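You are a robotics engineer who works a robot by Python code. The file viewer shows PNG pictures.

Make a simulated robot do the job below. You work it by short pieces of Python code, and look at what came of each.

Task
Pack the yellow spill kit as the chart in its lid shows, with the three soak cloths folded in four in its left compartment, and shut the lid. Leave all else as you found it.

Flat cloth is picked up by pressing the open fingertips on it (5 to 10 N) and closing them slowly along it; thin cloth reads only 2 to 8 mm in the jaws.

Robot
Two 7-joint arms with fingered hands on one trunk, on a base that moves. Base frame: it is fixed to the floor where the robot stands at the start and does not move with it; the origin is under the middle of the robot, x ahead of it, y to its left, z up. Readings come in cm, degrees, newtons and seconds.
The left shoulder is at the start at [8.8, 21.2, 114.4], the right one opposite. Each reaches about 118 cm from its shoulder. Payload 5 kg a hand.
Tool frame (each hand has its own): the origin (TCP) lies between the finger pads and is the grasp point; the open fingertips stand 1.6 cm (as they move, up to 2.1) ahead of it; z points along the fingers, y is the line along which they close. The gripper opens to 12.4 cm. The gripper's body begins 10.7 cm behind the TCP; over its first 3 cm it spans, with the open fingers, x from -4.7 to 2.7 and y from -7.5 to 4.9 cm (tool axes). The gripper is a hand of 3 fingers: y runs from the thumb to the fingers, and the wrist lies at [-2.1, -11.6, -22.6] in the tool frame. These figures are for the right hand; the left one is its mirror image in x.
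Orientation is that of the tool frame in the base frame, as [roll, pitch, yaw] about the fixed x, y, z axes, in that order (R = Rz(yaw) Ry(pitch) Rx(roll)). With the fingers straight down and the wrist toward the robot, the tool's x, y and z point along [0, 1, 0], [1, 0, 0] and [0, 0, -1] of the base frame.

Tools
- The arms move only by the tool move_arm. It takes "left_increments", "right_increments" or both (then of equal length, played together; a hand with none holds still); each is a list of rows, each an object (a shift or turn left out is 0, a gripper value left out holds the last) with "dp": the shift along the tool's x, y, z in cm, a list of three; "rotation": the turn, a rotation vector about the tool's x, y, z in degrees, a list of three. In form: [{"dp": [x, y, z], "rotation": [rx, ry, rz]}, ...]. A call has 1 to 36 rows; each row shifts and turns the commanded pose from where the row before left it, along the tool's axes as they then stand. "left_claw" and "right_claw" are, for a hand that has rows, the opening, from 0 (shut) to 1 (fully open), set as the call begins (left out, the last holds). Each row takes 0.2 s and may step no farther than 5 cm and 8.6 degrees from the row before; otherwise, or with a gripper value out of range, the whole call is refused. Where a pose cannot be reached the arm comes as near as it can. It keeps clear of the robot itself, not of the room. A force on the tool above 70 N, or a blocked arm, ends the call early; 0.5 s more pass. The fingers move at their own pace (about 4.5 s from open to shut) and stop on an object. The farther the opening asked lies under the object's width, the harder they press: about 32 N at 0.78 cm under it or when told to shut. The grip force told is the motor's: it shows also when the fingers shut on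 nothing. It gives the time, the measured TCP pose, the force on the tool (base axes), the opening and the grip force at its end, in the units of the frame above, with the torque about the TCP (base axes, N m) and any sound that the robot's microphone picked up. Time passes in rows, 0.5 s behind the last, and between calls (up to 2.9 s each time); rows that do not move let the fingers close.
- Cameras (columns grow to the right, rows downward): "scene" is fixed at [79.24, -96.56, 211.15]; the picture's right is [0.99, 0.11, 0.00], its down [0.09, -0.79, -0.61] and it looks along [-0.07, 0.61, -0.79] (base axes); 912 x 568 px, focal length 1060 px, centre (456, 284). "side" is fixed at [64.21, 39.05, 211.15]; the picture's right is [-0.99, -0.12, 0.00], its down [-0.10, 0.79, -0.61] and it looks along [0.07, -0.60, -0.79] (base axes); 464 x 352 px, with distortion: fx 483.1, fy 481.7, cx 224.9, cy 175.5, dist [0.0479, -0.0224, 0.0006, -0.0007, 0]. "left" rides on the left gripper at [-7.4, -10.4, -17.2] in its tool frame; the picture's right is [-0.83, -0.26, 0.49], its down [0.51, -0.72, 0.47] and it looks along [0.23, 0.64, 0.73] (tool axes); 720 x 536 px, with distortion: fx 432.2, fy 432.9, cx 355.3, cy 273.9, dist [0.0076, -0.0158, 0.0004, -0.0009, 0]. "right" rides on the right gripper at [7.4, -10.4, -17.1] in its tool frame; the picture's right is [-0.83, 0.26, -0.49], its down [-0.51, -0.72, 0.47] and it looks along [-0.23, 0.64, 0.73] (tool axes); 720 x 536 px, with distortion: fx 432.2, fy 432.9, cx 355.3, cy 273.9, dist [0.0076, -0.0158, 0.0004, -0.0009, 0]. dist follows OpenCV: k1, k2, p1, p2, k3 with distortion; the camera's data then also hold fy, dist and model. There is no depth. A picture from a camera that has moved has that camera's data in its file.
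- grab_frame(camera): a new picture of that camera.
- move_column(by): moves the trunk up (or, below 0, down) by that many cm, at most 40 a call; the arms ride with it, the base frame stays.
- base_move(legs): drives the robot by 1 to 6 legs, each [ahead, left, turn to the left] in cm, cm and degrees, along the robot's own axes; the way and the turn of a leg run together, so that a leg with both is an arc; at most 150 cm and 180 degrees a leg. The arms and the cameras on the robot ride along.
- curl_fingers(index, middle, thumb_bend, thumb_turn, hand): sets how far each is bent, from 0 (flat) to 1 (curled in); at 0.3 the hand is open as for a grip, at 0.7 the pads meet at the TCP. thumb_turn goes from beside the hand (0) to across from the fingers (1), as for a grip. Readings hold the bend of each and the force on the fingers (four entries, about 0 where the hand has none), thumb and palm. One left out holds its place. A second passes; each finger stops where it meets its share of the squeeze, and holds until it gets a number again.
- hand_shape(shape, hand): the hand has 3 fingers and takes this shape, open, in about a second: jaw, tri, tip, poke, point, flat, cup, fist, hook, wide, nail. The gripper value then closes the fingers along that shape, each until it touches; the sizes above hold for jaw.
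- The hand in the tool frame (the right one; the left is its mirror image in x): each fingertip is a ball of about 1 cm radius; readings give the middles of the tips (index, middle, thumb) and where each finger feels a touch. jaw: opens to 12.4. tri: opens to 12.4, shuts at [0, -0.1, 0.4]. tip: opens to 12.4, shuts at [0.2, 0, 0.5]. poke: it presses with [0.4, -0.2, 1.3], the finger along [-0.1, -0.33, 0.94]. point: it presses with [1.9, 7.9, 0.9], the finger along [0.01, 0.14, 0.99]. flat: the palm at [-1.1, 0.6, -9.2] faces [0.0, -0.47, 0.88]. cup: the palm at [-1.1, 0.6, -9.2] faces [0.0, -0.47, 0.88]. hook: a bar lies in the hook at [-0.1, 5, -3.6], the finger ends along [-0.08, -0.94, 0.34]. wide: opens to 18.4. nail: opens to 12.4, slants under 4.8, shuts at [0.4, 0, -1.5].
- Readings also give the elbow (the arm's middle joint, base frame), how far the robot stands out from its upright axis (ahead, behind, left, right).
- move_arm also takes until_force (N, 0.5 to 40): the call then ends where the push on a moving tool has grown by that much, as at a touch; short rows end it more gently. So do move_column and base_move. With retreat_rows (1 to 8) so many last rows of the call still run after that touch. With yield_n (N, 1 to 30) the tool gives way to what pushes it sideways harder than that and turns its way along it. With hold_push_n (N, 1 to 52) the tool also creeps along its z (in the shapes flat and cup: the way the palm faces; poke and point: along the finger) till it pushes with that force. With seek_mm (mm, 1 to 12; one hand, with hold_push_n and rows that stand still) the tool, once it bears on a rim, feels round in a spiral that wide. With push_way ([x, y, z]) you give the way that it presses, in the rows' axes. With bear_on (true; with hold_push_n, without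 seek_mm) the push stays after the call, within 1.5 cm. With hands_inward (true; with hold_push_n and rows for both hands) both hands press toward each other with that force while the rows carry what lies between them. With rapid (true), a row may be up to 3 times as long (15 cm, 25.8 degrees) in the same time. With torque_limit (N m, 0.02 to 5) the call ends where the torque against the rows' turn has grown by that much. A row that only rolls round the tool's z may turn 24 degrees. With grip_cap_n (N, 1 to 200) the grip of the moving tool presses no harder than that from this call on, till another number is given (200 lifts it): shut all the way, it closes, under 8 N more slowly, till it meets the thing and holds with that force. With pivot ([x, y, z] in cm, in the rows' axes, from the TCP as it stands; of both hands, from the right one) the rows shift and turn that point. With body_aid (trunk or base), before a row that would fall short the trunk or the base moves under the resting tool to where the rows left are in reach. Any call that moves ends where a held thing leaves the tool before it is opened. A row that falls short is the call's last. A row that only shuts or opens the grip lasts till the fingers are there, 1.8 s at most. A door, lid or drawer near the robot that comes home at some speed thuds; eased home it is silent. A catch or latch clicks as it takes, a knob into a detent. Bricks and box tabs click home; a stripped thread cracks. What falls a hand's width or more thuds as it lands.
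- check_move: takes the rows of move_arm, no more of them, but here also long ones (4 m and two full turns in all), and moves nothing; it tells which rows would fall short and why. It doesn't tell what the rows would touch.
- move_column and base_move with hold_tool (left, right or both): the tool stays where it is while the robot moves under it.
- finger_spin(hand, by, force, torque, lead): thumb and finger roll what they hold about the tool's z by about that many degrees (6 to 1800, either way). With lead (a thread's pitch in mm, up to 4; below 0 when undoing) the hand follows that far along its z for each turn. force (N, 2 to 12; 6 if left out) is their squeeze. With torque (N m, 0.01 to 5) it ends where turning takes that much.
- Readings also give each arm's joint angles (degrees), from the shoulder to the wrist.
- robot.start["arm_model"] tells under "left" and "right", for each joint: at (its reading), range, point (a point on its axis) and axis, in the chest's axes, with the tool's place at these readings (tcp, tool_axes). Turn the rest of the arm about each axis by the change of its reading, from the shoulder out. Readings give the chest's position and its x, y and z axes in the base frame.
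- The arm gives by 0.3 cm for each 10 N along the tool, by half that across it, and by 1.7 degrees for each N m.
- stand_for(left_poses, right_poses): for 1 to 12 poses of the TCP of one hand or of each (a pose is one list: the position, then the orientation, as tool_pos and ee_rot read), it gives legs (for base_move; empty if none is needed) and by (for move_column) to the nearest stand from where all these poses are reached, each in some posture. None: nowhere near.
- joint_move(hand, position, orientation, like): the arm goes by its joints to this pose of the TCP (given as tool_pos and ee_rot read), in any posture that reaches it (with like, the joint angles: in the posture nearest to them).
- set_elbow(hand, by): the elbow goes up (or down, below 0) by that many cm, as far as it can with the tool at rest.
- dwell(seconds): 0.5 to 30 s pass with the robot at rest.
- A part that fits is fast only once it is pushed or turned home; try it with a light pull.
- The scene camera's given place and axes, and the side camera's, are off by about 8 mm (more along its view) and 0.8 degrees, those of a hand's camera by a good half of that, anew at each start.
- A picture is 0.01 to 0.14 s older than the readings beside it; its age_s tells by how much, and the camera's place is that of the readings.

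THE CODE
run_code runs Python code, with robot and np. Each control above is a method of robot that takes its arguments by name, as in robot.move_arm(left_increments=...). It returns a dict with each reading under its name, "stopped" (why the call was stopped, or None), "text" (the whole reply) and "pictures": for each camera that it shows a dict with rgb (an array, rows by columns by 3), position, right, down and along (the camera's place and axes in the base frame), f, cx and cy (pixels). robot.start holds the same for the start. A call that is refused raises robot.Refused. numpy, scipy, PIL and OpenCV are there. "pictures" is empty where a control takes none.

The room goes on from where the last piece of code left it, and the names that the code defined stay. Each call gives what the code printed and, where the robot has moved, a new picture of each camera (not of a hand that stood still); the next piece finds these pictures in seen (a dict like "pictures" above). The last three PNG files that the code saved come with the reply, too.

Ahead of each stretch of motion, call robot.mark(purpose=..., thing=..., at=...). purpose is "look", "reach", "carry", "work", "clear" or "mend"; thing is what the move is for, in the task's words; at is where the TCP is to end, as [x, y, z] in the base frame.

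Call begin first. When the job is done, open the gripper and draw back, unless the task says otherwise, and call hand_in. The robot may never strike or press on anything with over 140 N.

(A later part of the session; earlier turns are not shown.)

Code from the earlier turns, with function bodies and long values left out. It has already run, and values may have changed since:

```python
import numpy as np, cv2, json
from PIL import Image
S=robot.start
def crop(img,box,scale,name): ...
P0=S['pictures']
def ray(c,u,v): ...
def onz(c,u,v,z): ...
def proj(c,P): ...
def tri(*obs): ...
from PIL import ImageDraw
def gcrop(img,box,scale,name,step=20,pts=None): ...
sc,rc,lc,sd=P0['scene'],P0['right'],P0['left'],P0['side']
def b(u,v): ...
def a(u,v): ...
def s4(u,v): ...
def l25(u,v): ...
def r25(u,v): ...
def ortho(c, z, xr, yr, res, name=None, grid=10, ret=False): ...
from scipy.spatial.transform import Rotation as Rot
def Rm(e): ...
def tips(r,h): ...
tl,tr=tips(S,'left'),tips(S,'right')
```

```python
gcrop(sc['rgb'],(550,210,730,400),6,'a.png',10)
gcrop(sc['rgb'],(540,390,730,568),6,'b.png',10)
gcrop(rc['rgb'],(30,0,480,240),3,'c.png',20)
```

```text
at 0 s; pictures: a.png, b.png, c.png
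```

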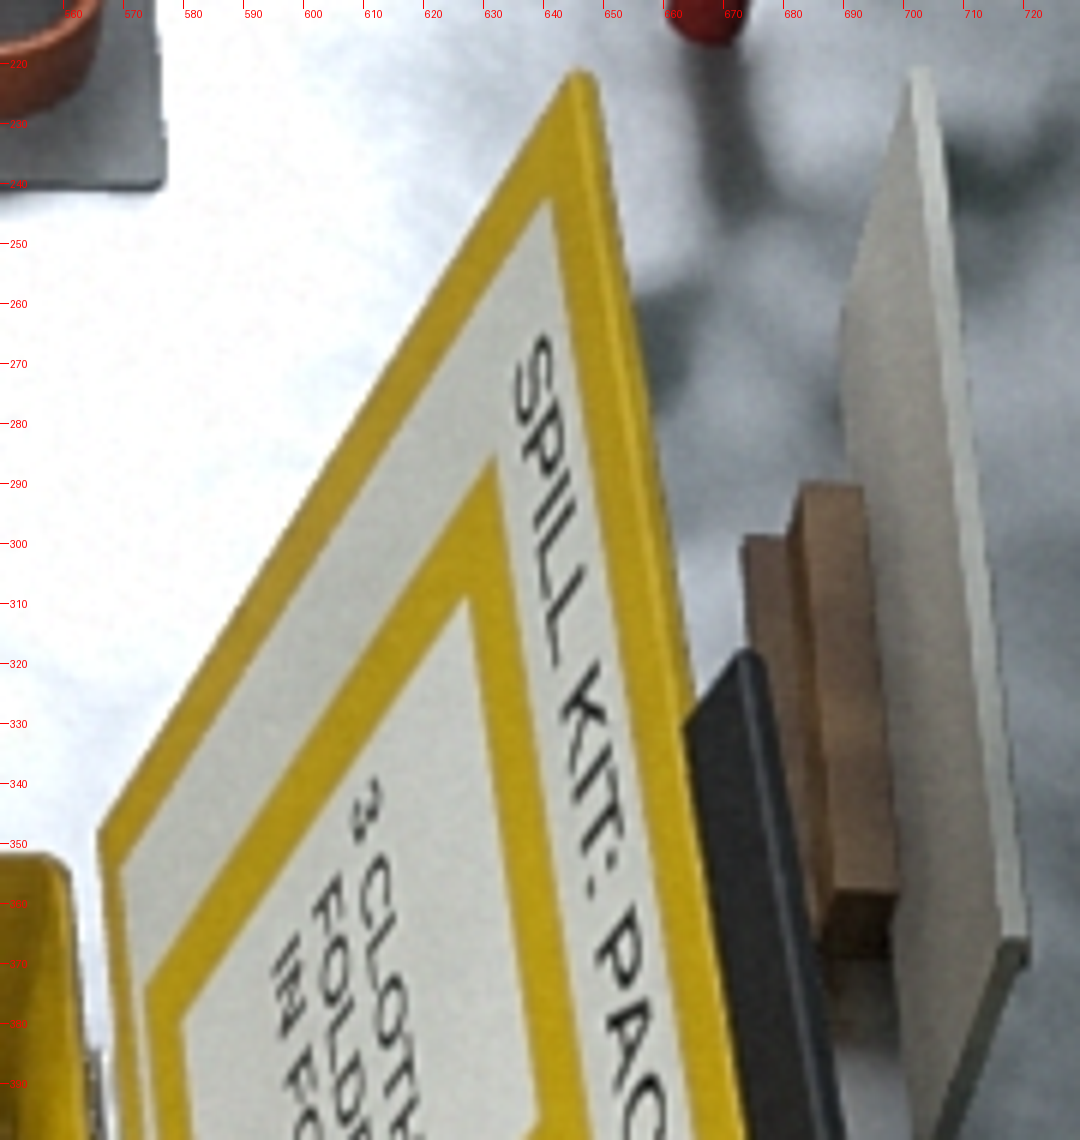

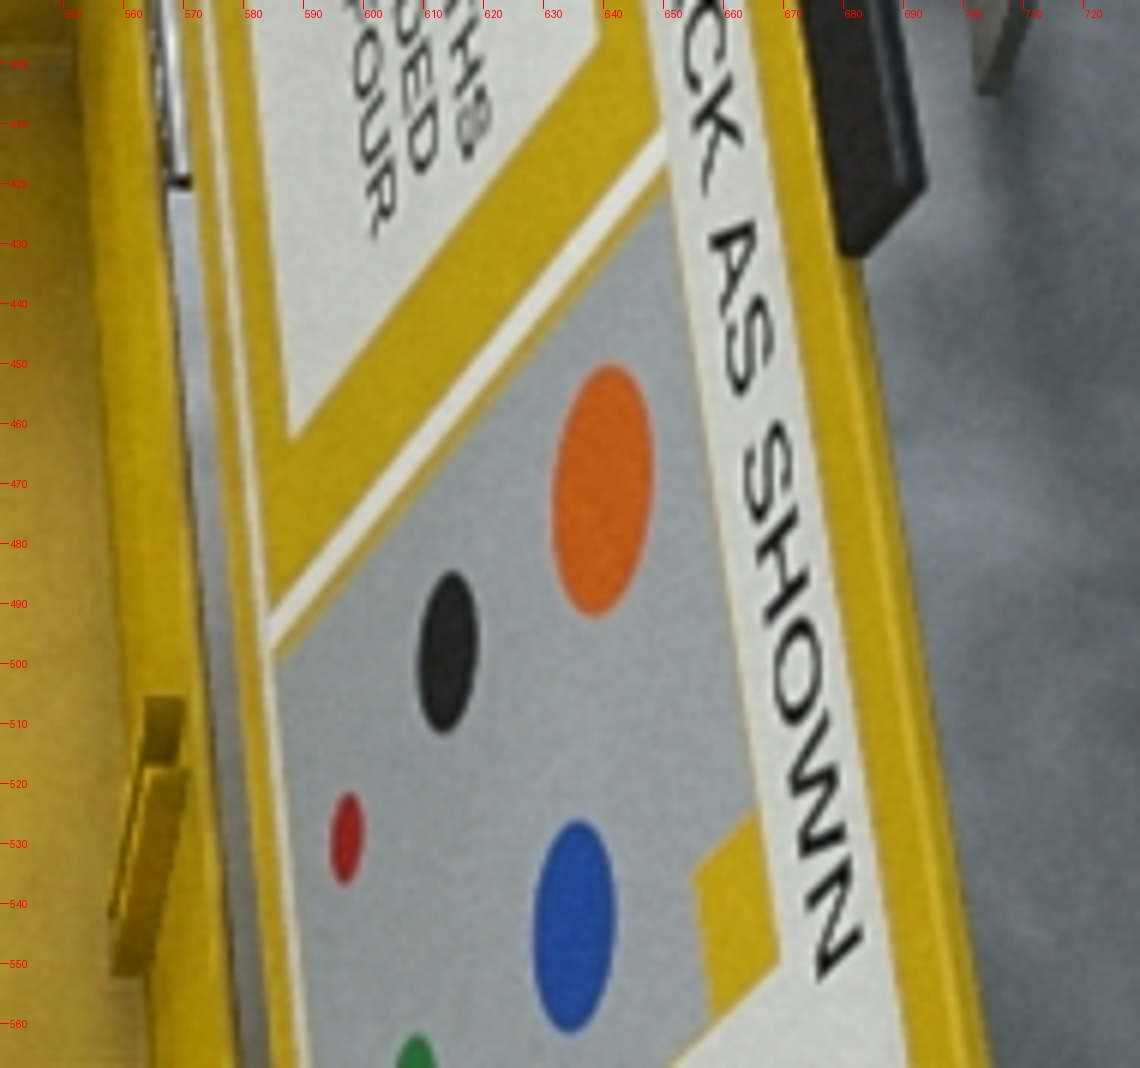

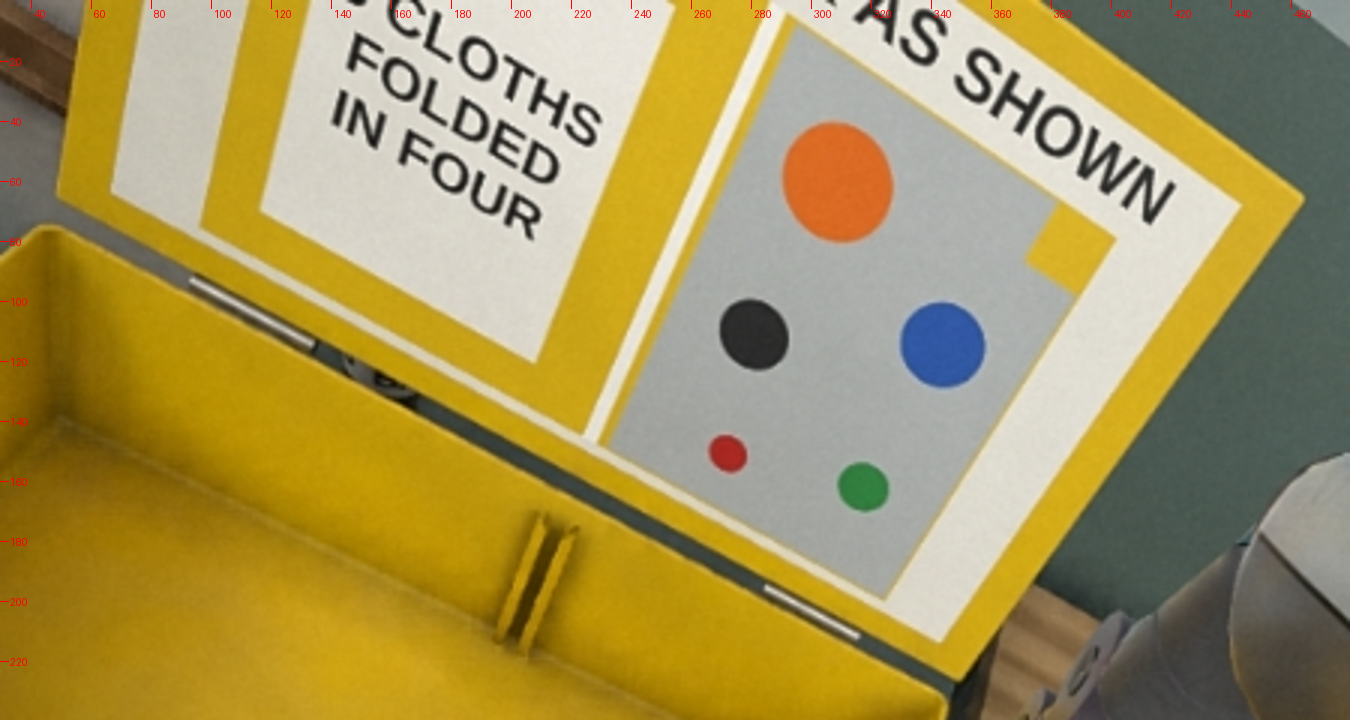

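```python
gcrop(sd['rgb'],(110,65,280,235),6,'a.png',10)
gcrop(sd['rgb'],(255,45,350,110),10,'b.png',10,proj(sd,tr))
gcrop(lc['rgb'],(240,190,560,420),4,'c.png',10,proj(lc,tl))
```

```text
at 0 s; pictures: a.png, b.png, c.png
```

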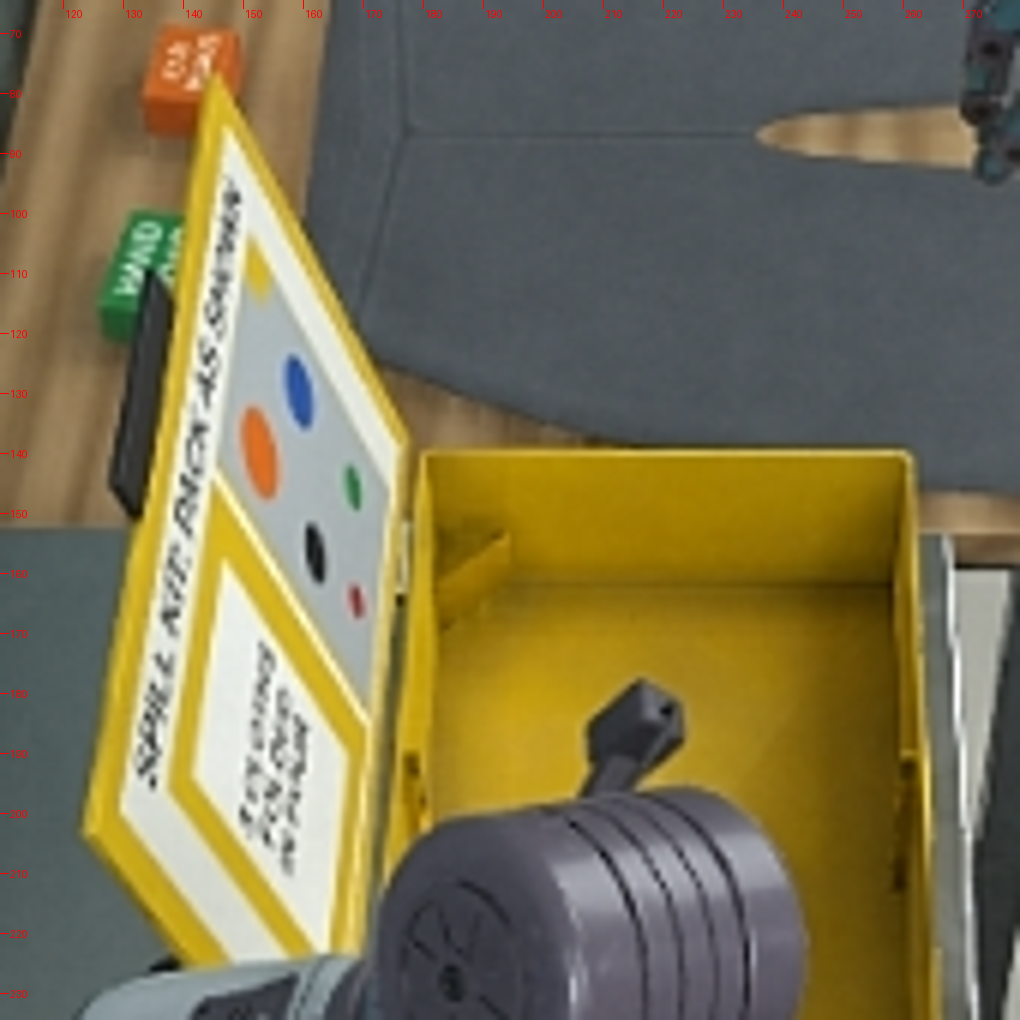

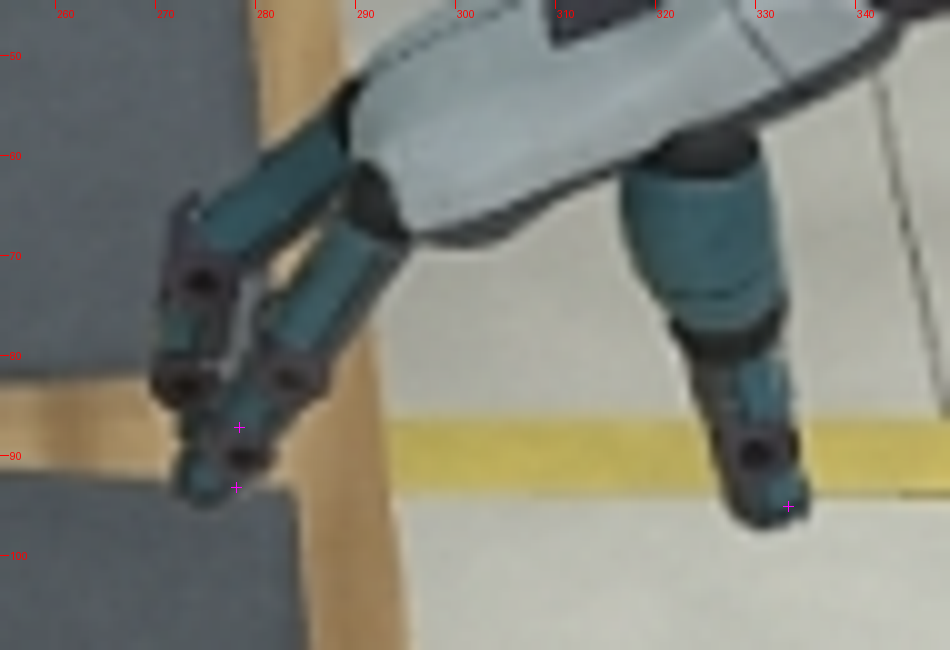

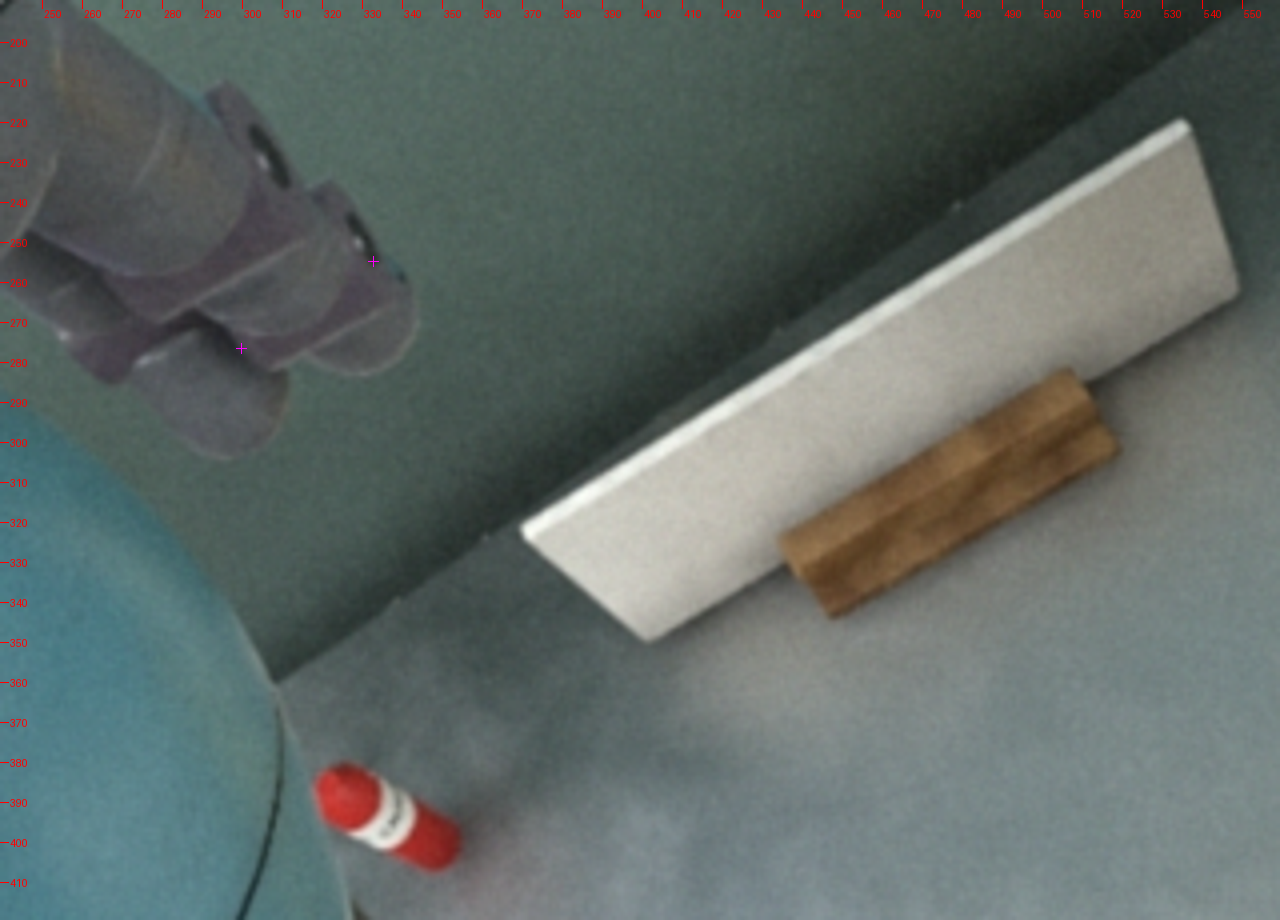

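```python
from scipy.optimize import least_squares
shots={}   # id -> dict(pics, r)
OBS=[]     # (shot,cam,name,u,v,sig)
EQZ=[]     # groups with equal z
def add_shot(i,pics,r):
    shots[i]=dict(pics={k:v for k,v in pics.items()},r={k:v for k,v in r.items() if k!='pictures'})
add_shot(0,P0,S)
def Z(x0,y0,s): return lambda u,v:(x0+u/s-.5,y0+v/s-.5)
def ob(shot,cam,conv,sig=0.7,**pts):
    for n,(u,v) in pts.items():
        uu,vv=conv(u,v) if conv else (u,v)
        OBS[:]=[o for o in OBS if not(o[0]==shot and o[1]==cam and o[2]==n)]
        OBS.append((shot,cam,n,uu,vv,sig))
ob(0,'scene',Z(550,210,6),wTL=(550,197),yTL=(495,455),cTL=(467,596),wBL=(119,868),yBL=(145,990),cBL=(181,1020),lidTL=(577,70),lidBL=(97,832),
   dTF=(912,68),dTN=(1004,940),stTF=(803,484),stTN=(832,891),trayA=(165,185))
ob(0,'scene',Z(540,390,6),cTR=(601,42),cBR=(290,440),dO=(603,491),dK=(448,652),dR=(347,838),dB=(574,927),keyI=(692,875),keyO=(780,962),dBN=(978,95))
ob(0,'right',Z(30,0,3),wBL=(111,191),yBL=(200,228),cBL=(260,210),cTR=(674,5),cBR=(536,363),dO=(838,182),dK=(754,334),dR=(728,453),dB=(943,344),dG=(863,487),keyI=(1025,260),keyO=(1117,239),wTR=(1242,205),wBR=(941,643),lidTR=(1305,198),lidBR=(962,681),lidBL=(57,196))
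ob(0,'side',Z(110,65,6),0.5,dO=(259,453),dK=(315,552),dR=(357,602),dB=(299,391),dG=(353,487),wTR=(226,122),wTL=(119,811),cTL=(191,776),cTR=(226,564),yTL=(168,790),lidTR=(216,73))
ob(0,'left',Z(300,100,2.5),wTL=(750,58),yTL=(898,87),cTL=(974,99),wBL=(913,578),yBL=(995,516),cBL=(1037,451),lidTL=(653,57),lidBL=(870,626),trayA=(308,934))
ob(0,'left',Z(240,190,4),dTF=(524,537),dTN=(1191,131),dBN=(1241,291),stTF=(792,567),stTN=(1086,392))
OBS[:]=[o for o in OBS if o[2] not in('stTF','stTN')]
ob(0,'side',Z(50,60,4),1.0,dTF=(70,1142),dTN=(178,768),rimFL=(867,793),rimBR=(521,322),rimFR=(848,322))
ob(0,'scene',Z(330,200,3),1.2,rimFL=(100,464),rimBL=(692,459))
ob(0,'right',Z(0,0,2.5),1.5,rimBL=(115,187),rimBR=(865,584),rimFR=(758,983))
ob(0,'left',Z(300,100,2.5),2,rimBL=(893,642))
ob(0,'scene',None,1.5,tip_left_2=(498.5,82),tip_left_0=(619.5,94.5),tip_right_1=(298,530.5))
ob(0,'side',None,1.0,tip_right_2=(331,93.3),tip_right_0=(275,91.5))
EQZ+=[['rimFL','rimBL','rimBR','rimFR'],['dTF','dTN'],['wTL','wTR'],['wBL','wBR'],['cTL','cTR'],['cBL','cBR'],['lidTL','lidTR'],['lidBL','lidBR']]
CAMS=['scene','side','left','right']
CORR={c:np.zeros(6) for c in CAMS}; TERR={}; PTS={}; KNOWNZ={}
def corr_cam(c,name,corr=None,terr=None):
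    k=CORR[name] if corr is None else corr
    A=np.stack([c['right'],c['down'],c['along']],1)
    U,_,Vt=np.linalg.svd(A);A=U@Vt
    pos=np.array(c['position'])+A@k[3:]
    A=A@Rot.from_rotvec(k[:3],degrees=True).as_matrix()
    if terr is not None:
        pos=pos+terr[3:]; A=Rot.from_rotvec(terr[:3],degrees=True).as_matrix()@A
    d=dict(c);d.update(position=pos,right=A[:,0],down=A[:,1],along=A[:,2]);return d
def cam(shot,name,te=True):
    return corr_cam(shots[shot]['pics'][name],name,terr=TERR.get((shot,name)) if te else None)
def bundle(verbose=True):
    names=sorted({o[2] for o in OBS if not o[2].startswith('tip_')})
    cnt={n:sum(o[2]==n for o in OBS) for n in names}
    names=[n for n in names if cnt[n]>=2]
    obs=[o for o in OBS if o[2] in names or o[2].startswith('tip_')]
    tk=sorted({(o[0],o[1]) for o in obs if o[1] in('left','right')}|{(o[0],o[2].split('_')[1]) for o in obs if o[2].startswith('tip_')},key=str)
    X0=[]
    for n in names:
        X0.append(tri(*[(cam(o[0],o[1]),o[3],o[4]) for o in obs if o[2]==n])[0])
    x0=np.concatenate([np.concatenate([CORR[c] for c in CAMS])]+[TERR.get(k,np.zeros(6)) for k in tk]+X0)
    n0=24+6*len(tk); idx={n:i for i,n in enumerate(names)}
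    groups={}
    for o in obs: groups.setdefault((o[0],o[1]),[]).append(o)
    def un(x):
        return {c:x[6*i:6*i+6] for i,c in enumerate(CAMS)},{k:x[24+6*i:30+6*i] for i,k in enumerate(tk)},x[n0:].reshape(-1,3)
    def f(x):
        C,T,X=un(x);res=[]
        for (s,cn),os_ in groups.items():
            c=corr_cam(shots[s]['pics'][cn],cn,C[cn],T.get((s,cn)))
            Pp=[]
            for o in os_:
                if o[2].startswith('tip_'):
                    _,h,j=o[2].split('_');Pp.append(tips(shots[s]['r'],h)[int(j)]+T[(s,h)][3:])
                else: Pp.append(X[idx[o[2]]])
            res.append(((proj(c,Pp)-np.array([[o[3],o[4]] for o in os_]))/np.array([[o[5]] for o in os_])).ravel())
        for c in CAMS:
            sg=np.array([.55]*3+[.6,.6,1.0]) if c in('scene','side') else np.array([.35]*3+[.3,.3,.5])
            res.append(C[c]/sg)
        for k in tk: res.append(T[k]/np.array([.15]*3+[.2]*3))
        for g in EQZ:
            g=[n for n in g if n in idx]
            if len(g)>1:
                z=np.array([X[idx[n]][2] for n in g]);res.append((z-z.mean())/.08)
        for n,(z,sg) in KNOWNZ.items():
            if n in idx: res.append([(X[idx[n]][2]-z)/sg])
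        return np.concatenate(res)
    sol=least_squares(f,x0,loss='soft_l1',f_scale=2)
    C,T,X=un(sol.x);CORR.update(C);TERR.update(T);PTS.update({n:X[i] for n,i in idx.items()})
    r=f(sol.x);i=0
    if verbose:
        for k,os_ in groups.items():
            e=r[i:i+2*len(os_)].reshape(-1,2);i+=2*len(os_)
            print(k,'rms',np.sqrt((e**2).mean()).round(2),[(o[2],(ee*o[5]).round(1).tolist()) for o,ee in zip(os_,e) if np.abs(ee).max()>2.2])
        print(CORR);print(TERR)
bundle()
for n,p in PTS.items(): print(n,p)
```

```text
(0, 'scene') rms 0.31 []
(0, 'right') rms 0.28 []
(0, 'side') rms 0.46 []
(0, 'left') rms 0.25 []
{'scene': array([-0.  ,  0.68,  0.71,  0.46,  0.22, -0.39]), 'side': array([-0.32,  0.09,  0.06,  0.22, -0.07, -0.73]), 'left': array([ 0.29,  0.24,  0.04,  0.08, -0.25,  0.44]), 'right': array([ 0.14,  0.06, -0.04, -0.02, -0.14,  0.51])}
{(0, 'left'): array([-0.04, -0.02, -0.05, -0.12, -0.02,  0.04]), (0, 'right'): array([-0.01, -0.02,  0.01,  0.09,  0.03, -0.06])}
cBL [ 88.28 -25.48 100.69]
cBR [ 89.5  -36.92 100.72]
cTL [ 92.19 -25.06 115.32]
cTR [ 93.46 -36.37 115.28]
dB [ 93.63 -50.82 110.28]
dBN [106.31 -18.3   85.59]
dG [ 91.79 -51.19 103.14]
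dK [ 91.89 -44.09 106.59]
dO [ 93.75 -44.18 113.32]
dR [ 90.66 -45.45 101.43]
dTF [105.44   6.71  95.54]
dTN [106.35 -18.34  95.53]
keyI [ 94.92 -51.76 114.72]
keyO [ 95.86 -54.29 117.24]
lidBL [ 86.6  -18.41  96.93]
lidTL [ 93.42 -17.55 121.94]
lidTR [ 98.02 -59.48 121.97]
rimBL [ 85.87 -18.72  96.22]
rimBR [ 90.34 -60.14  96.21]
rimFL [ 60.33 -21.52  96.22]
rimFR [ 64.97 -62.74  96.23]
trayA [88.31 10.32 84.75]
wBL [ 87.02 -20.3   98.37]
wTL [ 93.   -19.63 120.58]
wTR [ 97.32 -57.63 120.6 ]
yBL [ 87.57 -23.64  98.8 ]
yTL [ 92.45 -23.1  117.16]
at 0 s; pictures: none, as the robot has not moved
```

```python
SC=cam(0,'scene');RC=cam(0,'right');LC=cam(0,'left');SD=cam(0,'side')
zs=Z(540,390,6);zr=Z(170,140,4.5);zb=Z(260,460,8)
print('back guide L top wall',tri((SC,*zs(184,697)),(RC,*zr(178,138))))
print('back guide R top wall',tri((SC,*zs(189,771)),(RC,*zr(236,158))))
print('back guide R bottom front',tri((SC,*zs(111,975)),(RC,*zr(154,355))))
print('back guide L bottom front',tri((SC,*zs(109,915)),(RC,*zr(117,335))))
print('floor BL',tri((SC,*b(668,594)),(RC,*r25(124,348))))
print('red top',tri((SC,*a(1005,536)),(LC,*Z(240,190,4)(340,785))))
print('orange top',tri((SC,*b(489,277)),(LC,*l25(778,1035))))
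print('black',tri((RC,156,125),(SD,137,225)))
print('table fr corner',tri((RC,*r25(722,1134)),(SD,*s4(872,378))))
print('box bottom FR',onz(RC,*r25(668,1046),84.5))
gcrop(sc['rgb'],(450,110,600,250),8,'a.png',10)
gcrop(sc['rgb'],(380,235,530,360),8,'b.png',10)
ortho(SC,84.5,(40,125),(-70,75),9,'c.png')
```

```text
back guide L top wall (array([ 88.06, -39.51,  94.51]), [0.01, 0.01])
back guide R top wall (array([ 88.18, -41.28,  94.96]), [0.02, 0.02])
back guide R bottom front (array([ 87.4 , -41.46,  85.38]), [0.02, 0.02])
back guide L bottom front (array([ 87.31, -40.14,  85.41]), [0.03, 0.03])
floor BL (array([ 85.7 , -18.95,  85.4 ]), [0.0, 0.0])
red top (array([102.2 ,  17.29,  92.77]), [0.14, 0.14])
orange top (array([76.3 , -7.88, 93.86]), [0.01, 0.01])
black (array([ 96.72, -29.4 ,  89.96]), [1.98, 1.98])
table fr corner (array([ 62.19, -67.34,  84.32]), [0.06, 0.06])
box bottom FR [ 64.92 -62.77  84.5 ]
at 0 s; pictures: a.png, b.png, c.png
```

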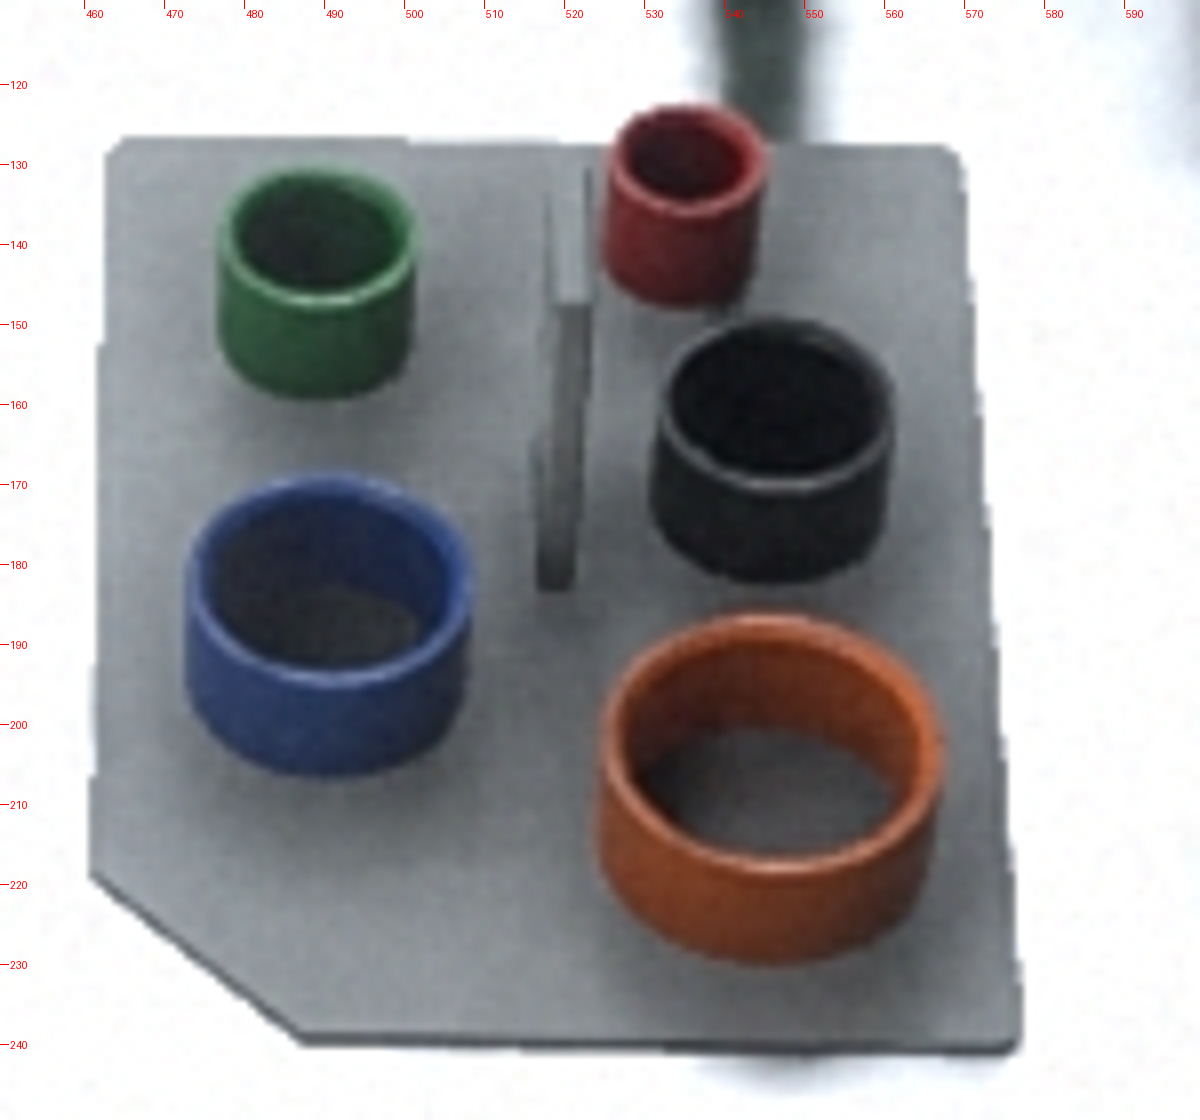

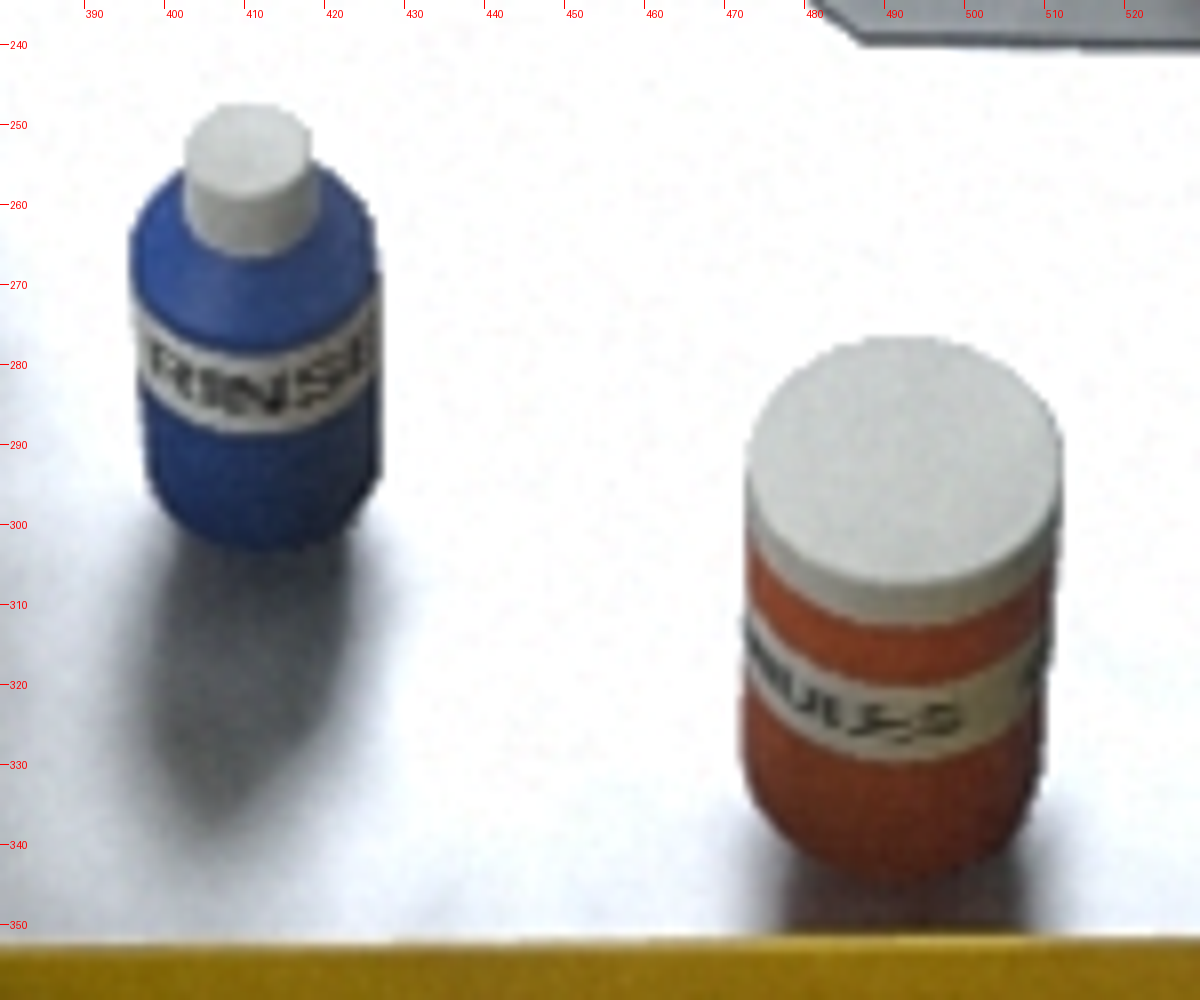

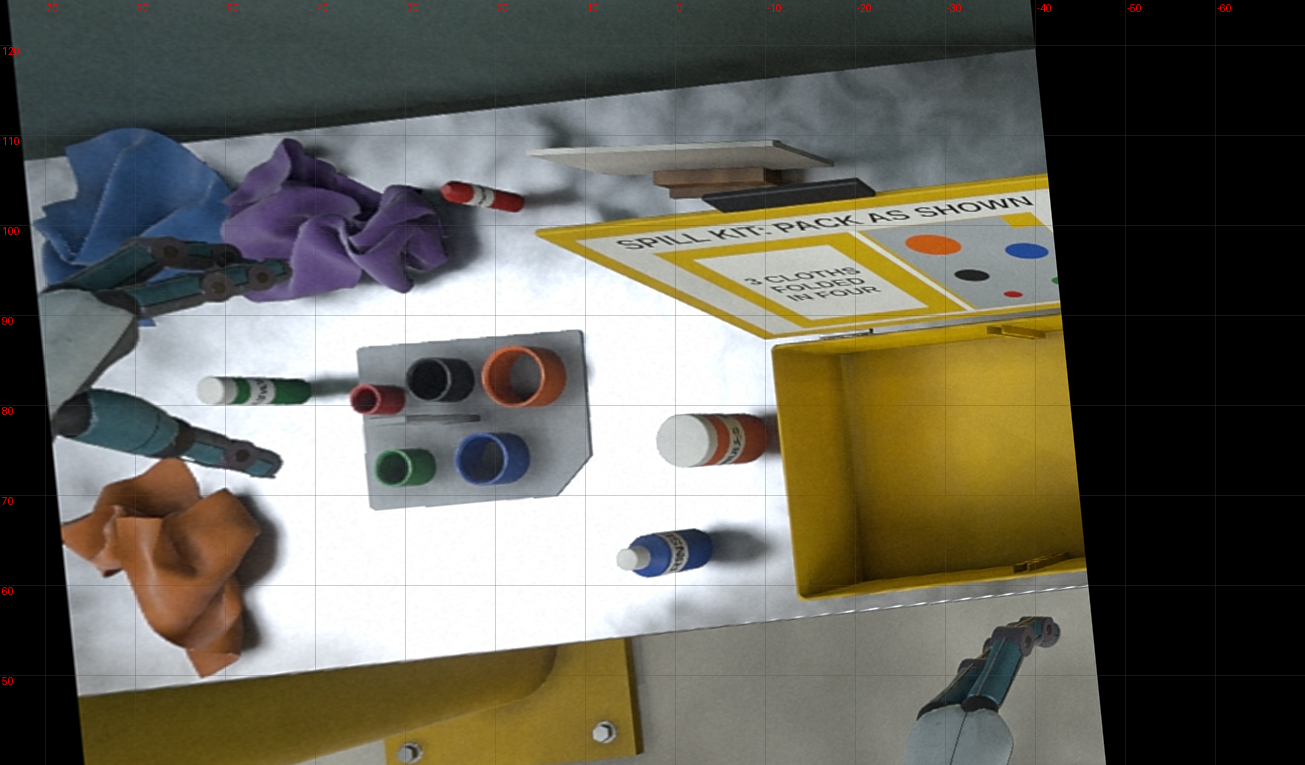

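```python
def orthoF(c,z,org,ang,ur,vr,res,name=None,grid=5,pts=None,ret=False):
    # frame at org turned by ang; picture up=+u, left=+v
    ca,sa=np.cos(np.radians(ang)),np.sin(np.radians(ang))
    us=ur[1]-(np.arange(int((ur[1]-ur[0])*res))+.5)/res; vs=vr[1]-(np.arange(int((vr[1]-vr[0])*res))+.5)/res
    V,U=np.meshgrid(vs,us)
    Pp=np.stack([org[0]+ca*U.ravel()-sa*V.ravel(),org[1]+sa*U.ravel()+ca*V.ravel(),np.full(U.size,z)],1)
    uv=proj(c,Pp).astype(np.float32)
    rel=(Pp-np.array(c['position']));dz=rel@np.array(c['along'])
    uv[dz<0.55*np.linalg.norm(rel,axis=1)]=-100
    im=cv2.remap(np.ascontiguousarray(c['rgb']),uv[:,0].reshape(U.shape),uv[:,1].reshape(U.shape),cv2.INTER_CUBIC)
    if ret: return im
    I=Image.fromarray(im);d=ImageDraw.Draw(I,'RGBA')
    if grid:
        for x in np.arange(np.ceil(ur[0]/grid)*grid,ur[1]+.01,grid):
            v=(ur[1]-x)*res; d.line([0,v,I.width,v],fill=(255,0,0,60)); d.text((2,v),'%g'%x,fill=(255,0,0))
        for y in np.arange(np.ceil(vr[0]/grid)*grid,vr[1]+.01,grid):
            u=(vr[1]-y)*res; d.line([u,0,u,I.height],fill=(255,0,0,60)); d.text((u+2,2),'%g'%y,fill=(255,0,0))
    if pts is not None:
        for p in pts:
            X=(vr[1]-p[1])*res;Y=(ur[1]-p[0])*res
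            d.line([X-6,Y,X+6,Y],fill=(0,255,255));d.line([X,Y-6,X,Y+6],fill=(0,255,255))
    if name: I.save(name)
    return I
BO=np.array([75.38,-40.78]);BA=6.3
def B2W(u,v,z=None):
    ca,sa=np.cos(np.radians(BA)),np.sin(np.radians(BA))
    p=[BO[0]+ca*u-sa*v,BO[1]+sa*u+ca*v]
    return np.array(p if z is None else p+[z])
def W2B(p):
    ca,sa=np.cos(np.radians(BA)),np.sin(np.radians(BA));d=np.array(p[:2])-BO
    return np.array([ca*d[0]+sa*d[1],-sa*d[0]+ca*d[1]]+list(p[2:]))
orthoF(SC,96.2,BO,BA,(-15,15),(-23,23),28,'a.png')
orthoF(RC,96.2,BO,BA,(-15,15),(-23,23),28,'b.png')
orthoF(RC,85.3,BO,BA,(-15,15),(-23,23),28,'c.png')
for p in ([88.06,-39.51,94.5],[88.18,-41.28,95],[87.4,-41.46,85.4],[87.31,-40.14,85.4]): print(W2B(p))
zt=Z(450,110,8)
tc=[onz(SC,*zt(*p),84.8) for p in [(106,136),(963,144),(1024,1045),(302,1036),(88,872)]]
print(np.array(tc)); print([np.linalg.norm(tc[i]-tc[i+1]).round(2) for i in range(4)])
```

```text
[12.74 -0.13 94.5 ]
[12.67 -1.9  95.  ]
[11.87 -1.99 85.4 ]
[11.93 -0.67 85.4 ]
[[68.31 33.64 84.8 ]
 [86.44 35.21 84.8 ]
 [88.43 10.35 84.8 ]
 [74.44  9.19 84.8 ]
 [69.9  12.98 84.8 ]]
[np.float64(18.2), np.float64(24.93), np.float64(14.04), np.float64(5.92)]
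at 0 s; pictures: a.png, b.png, c.png
```

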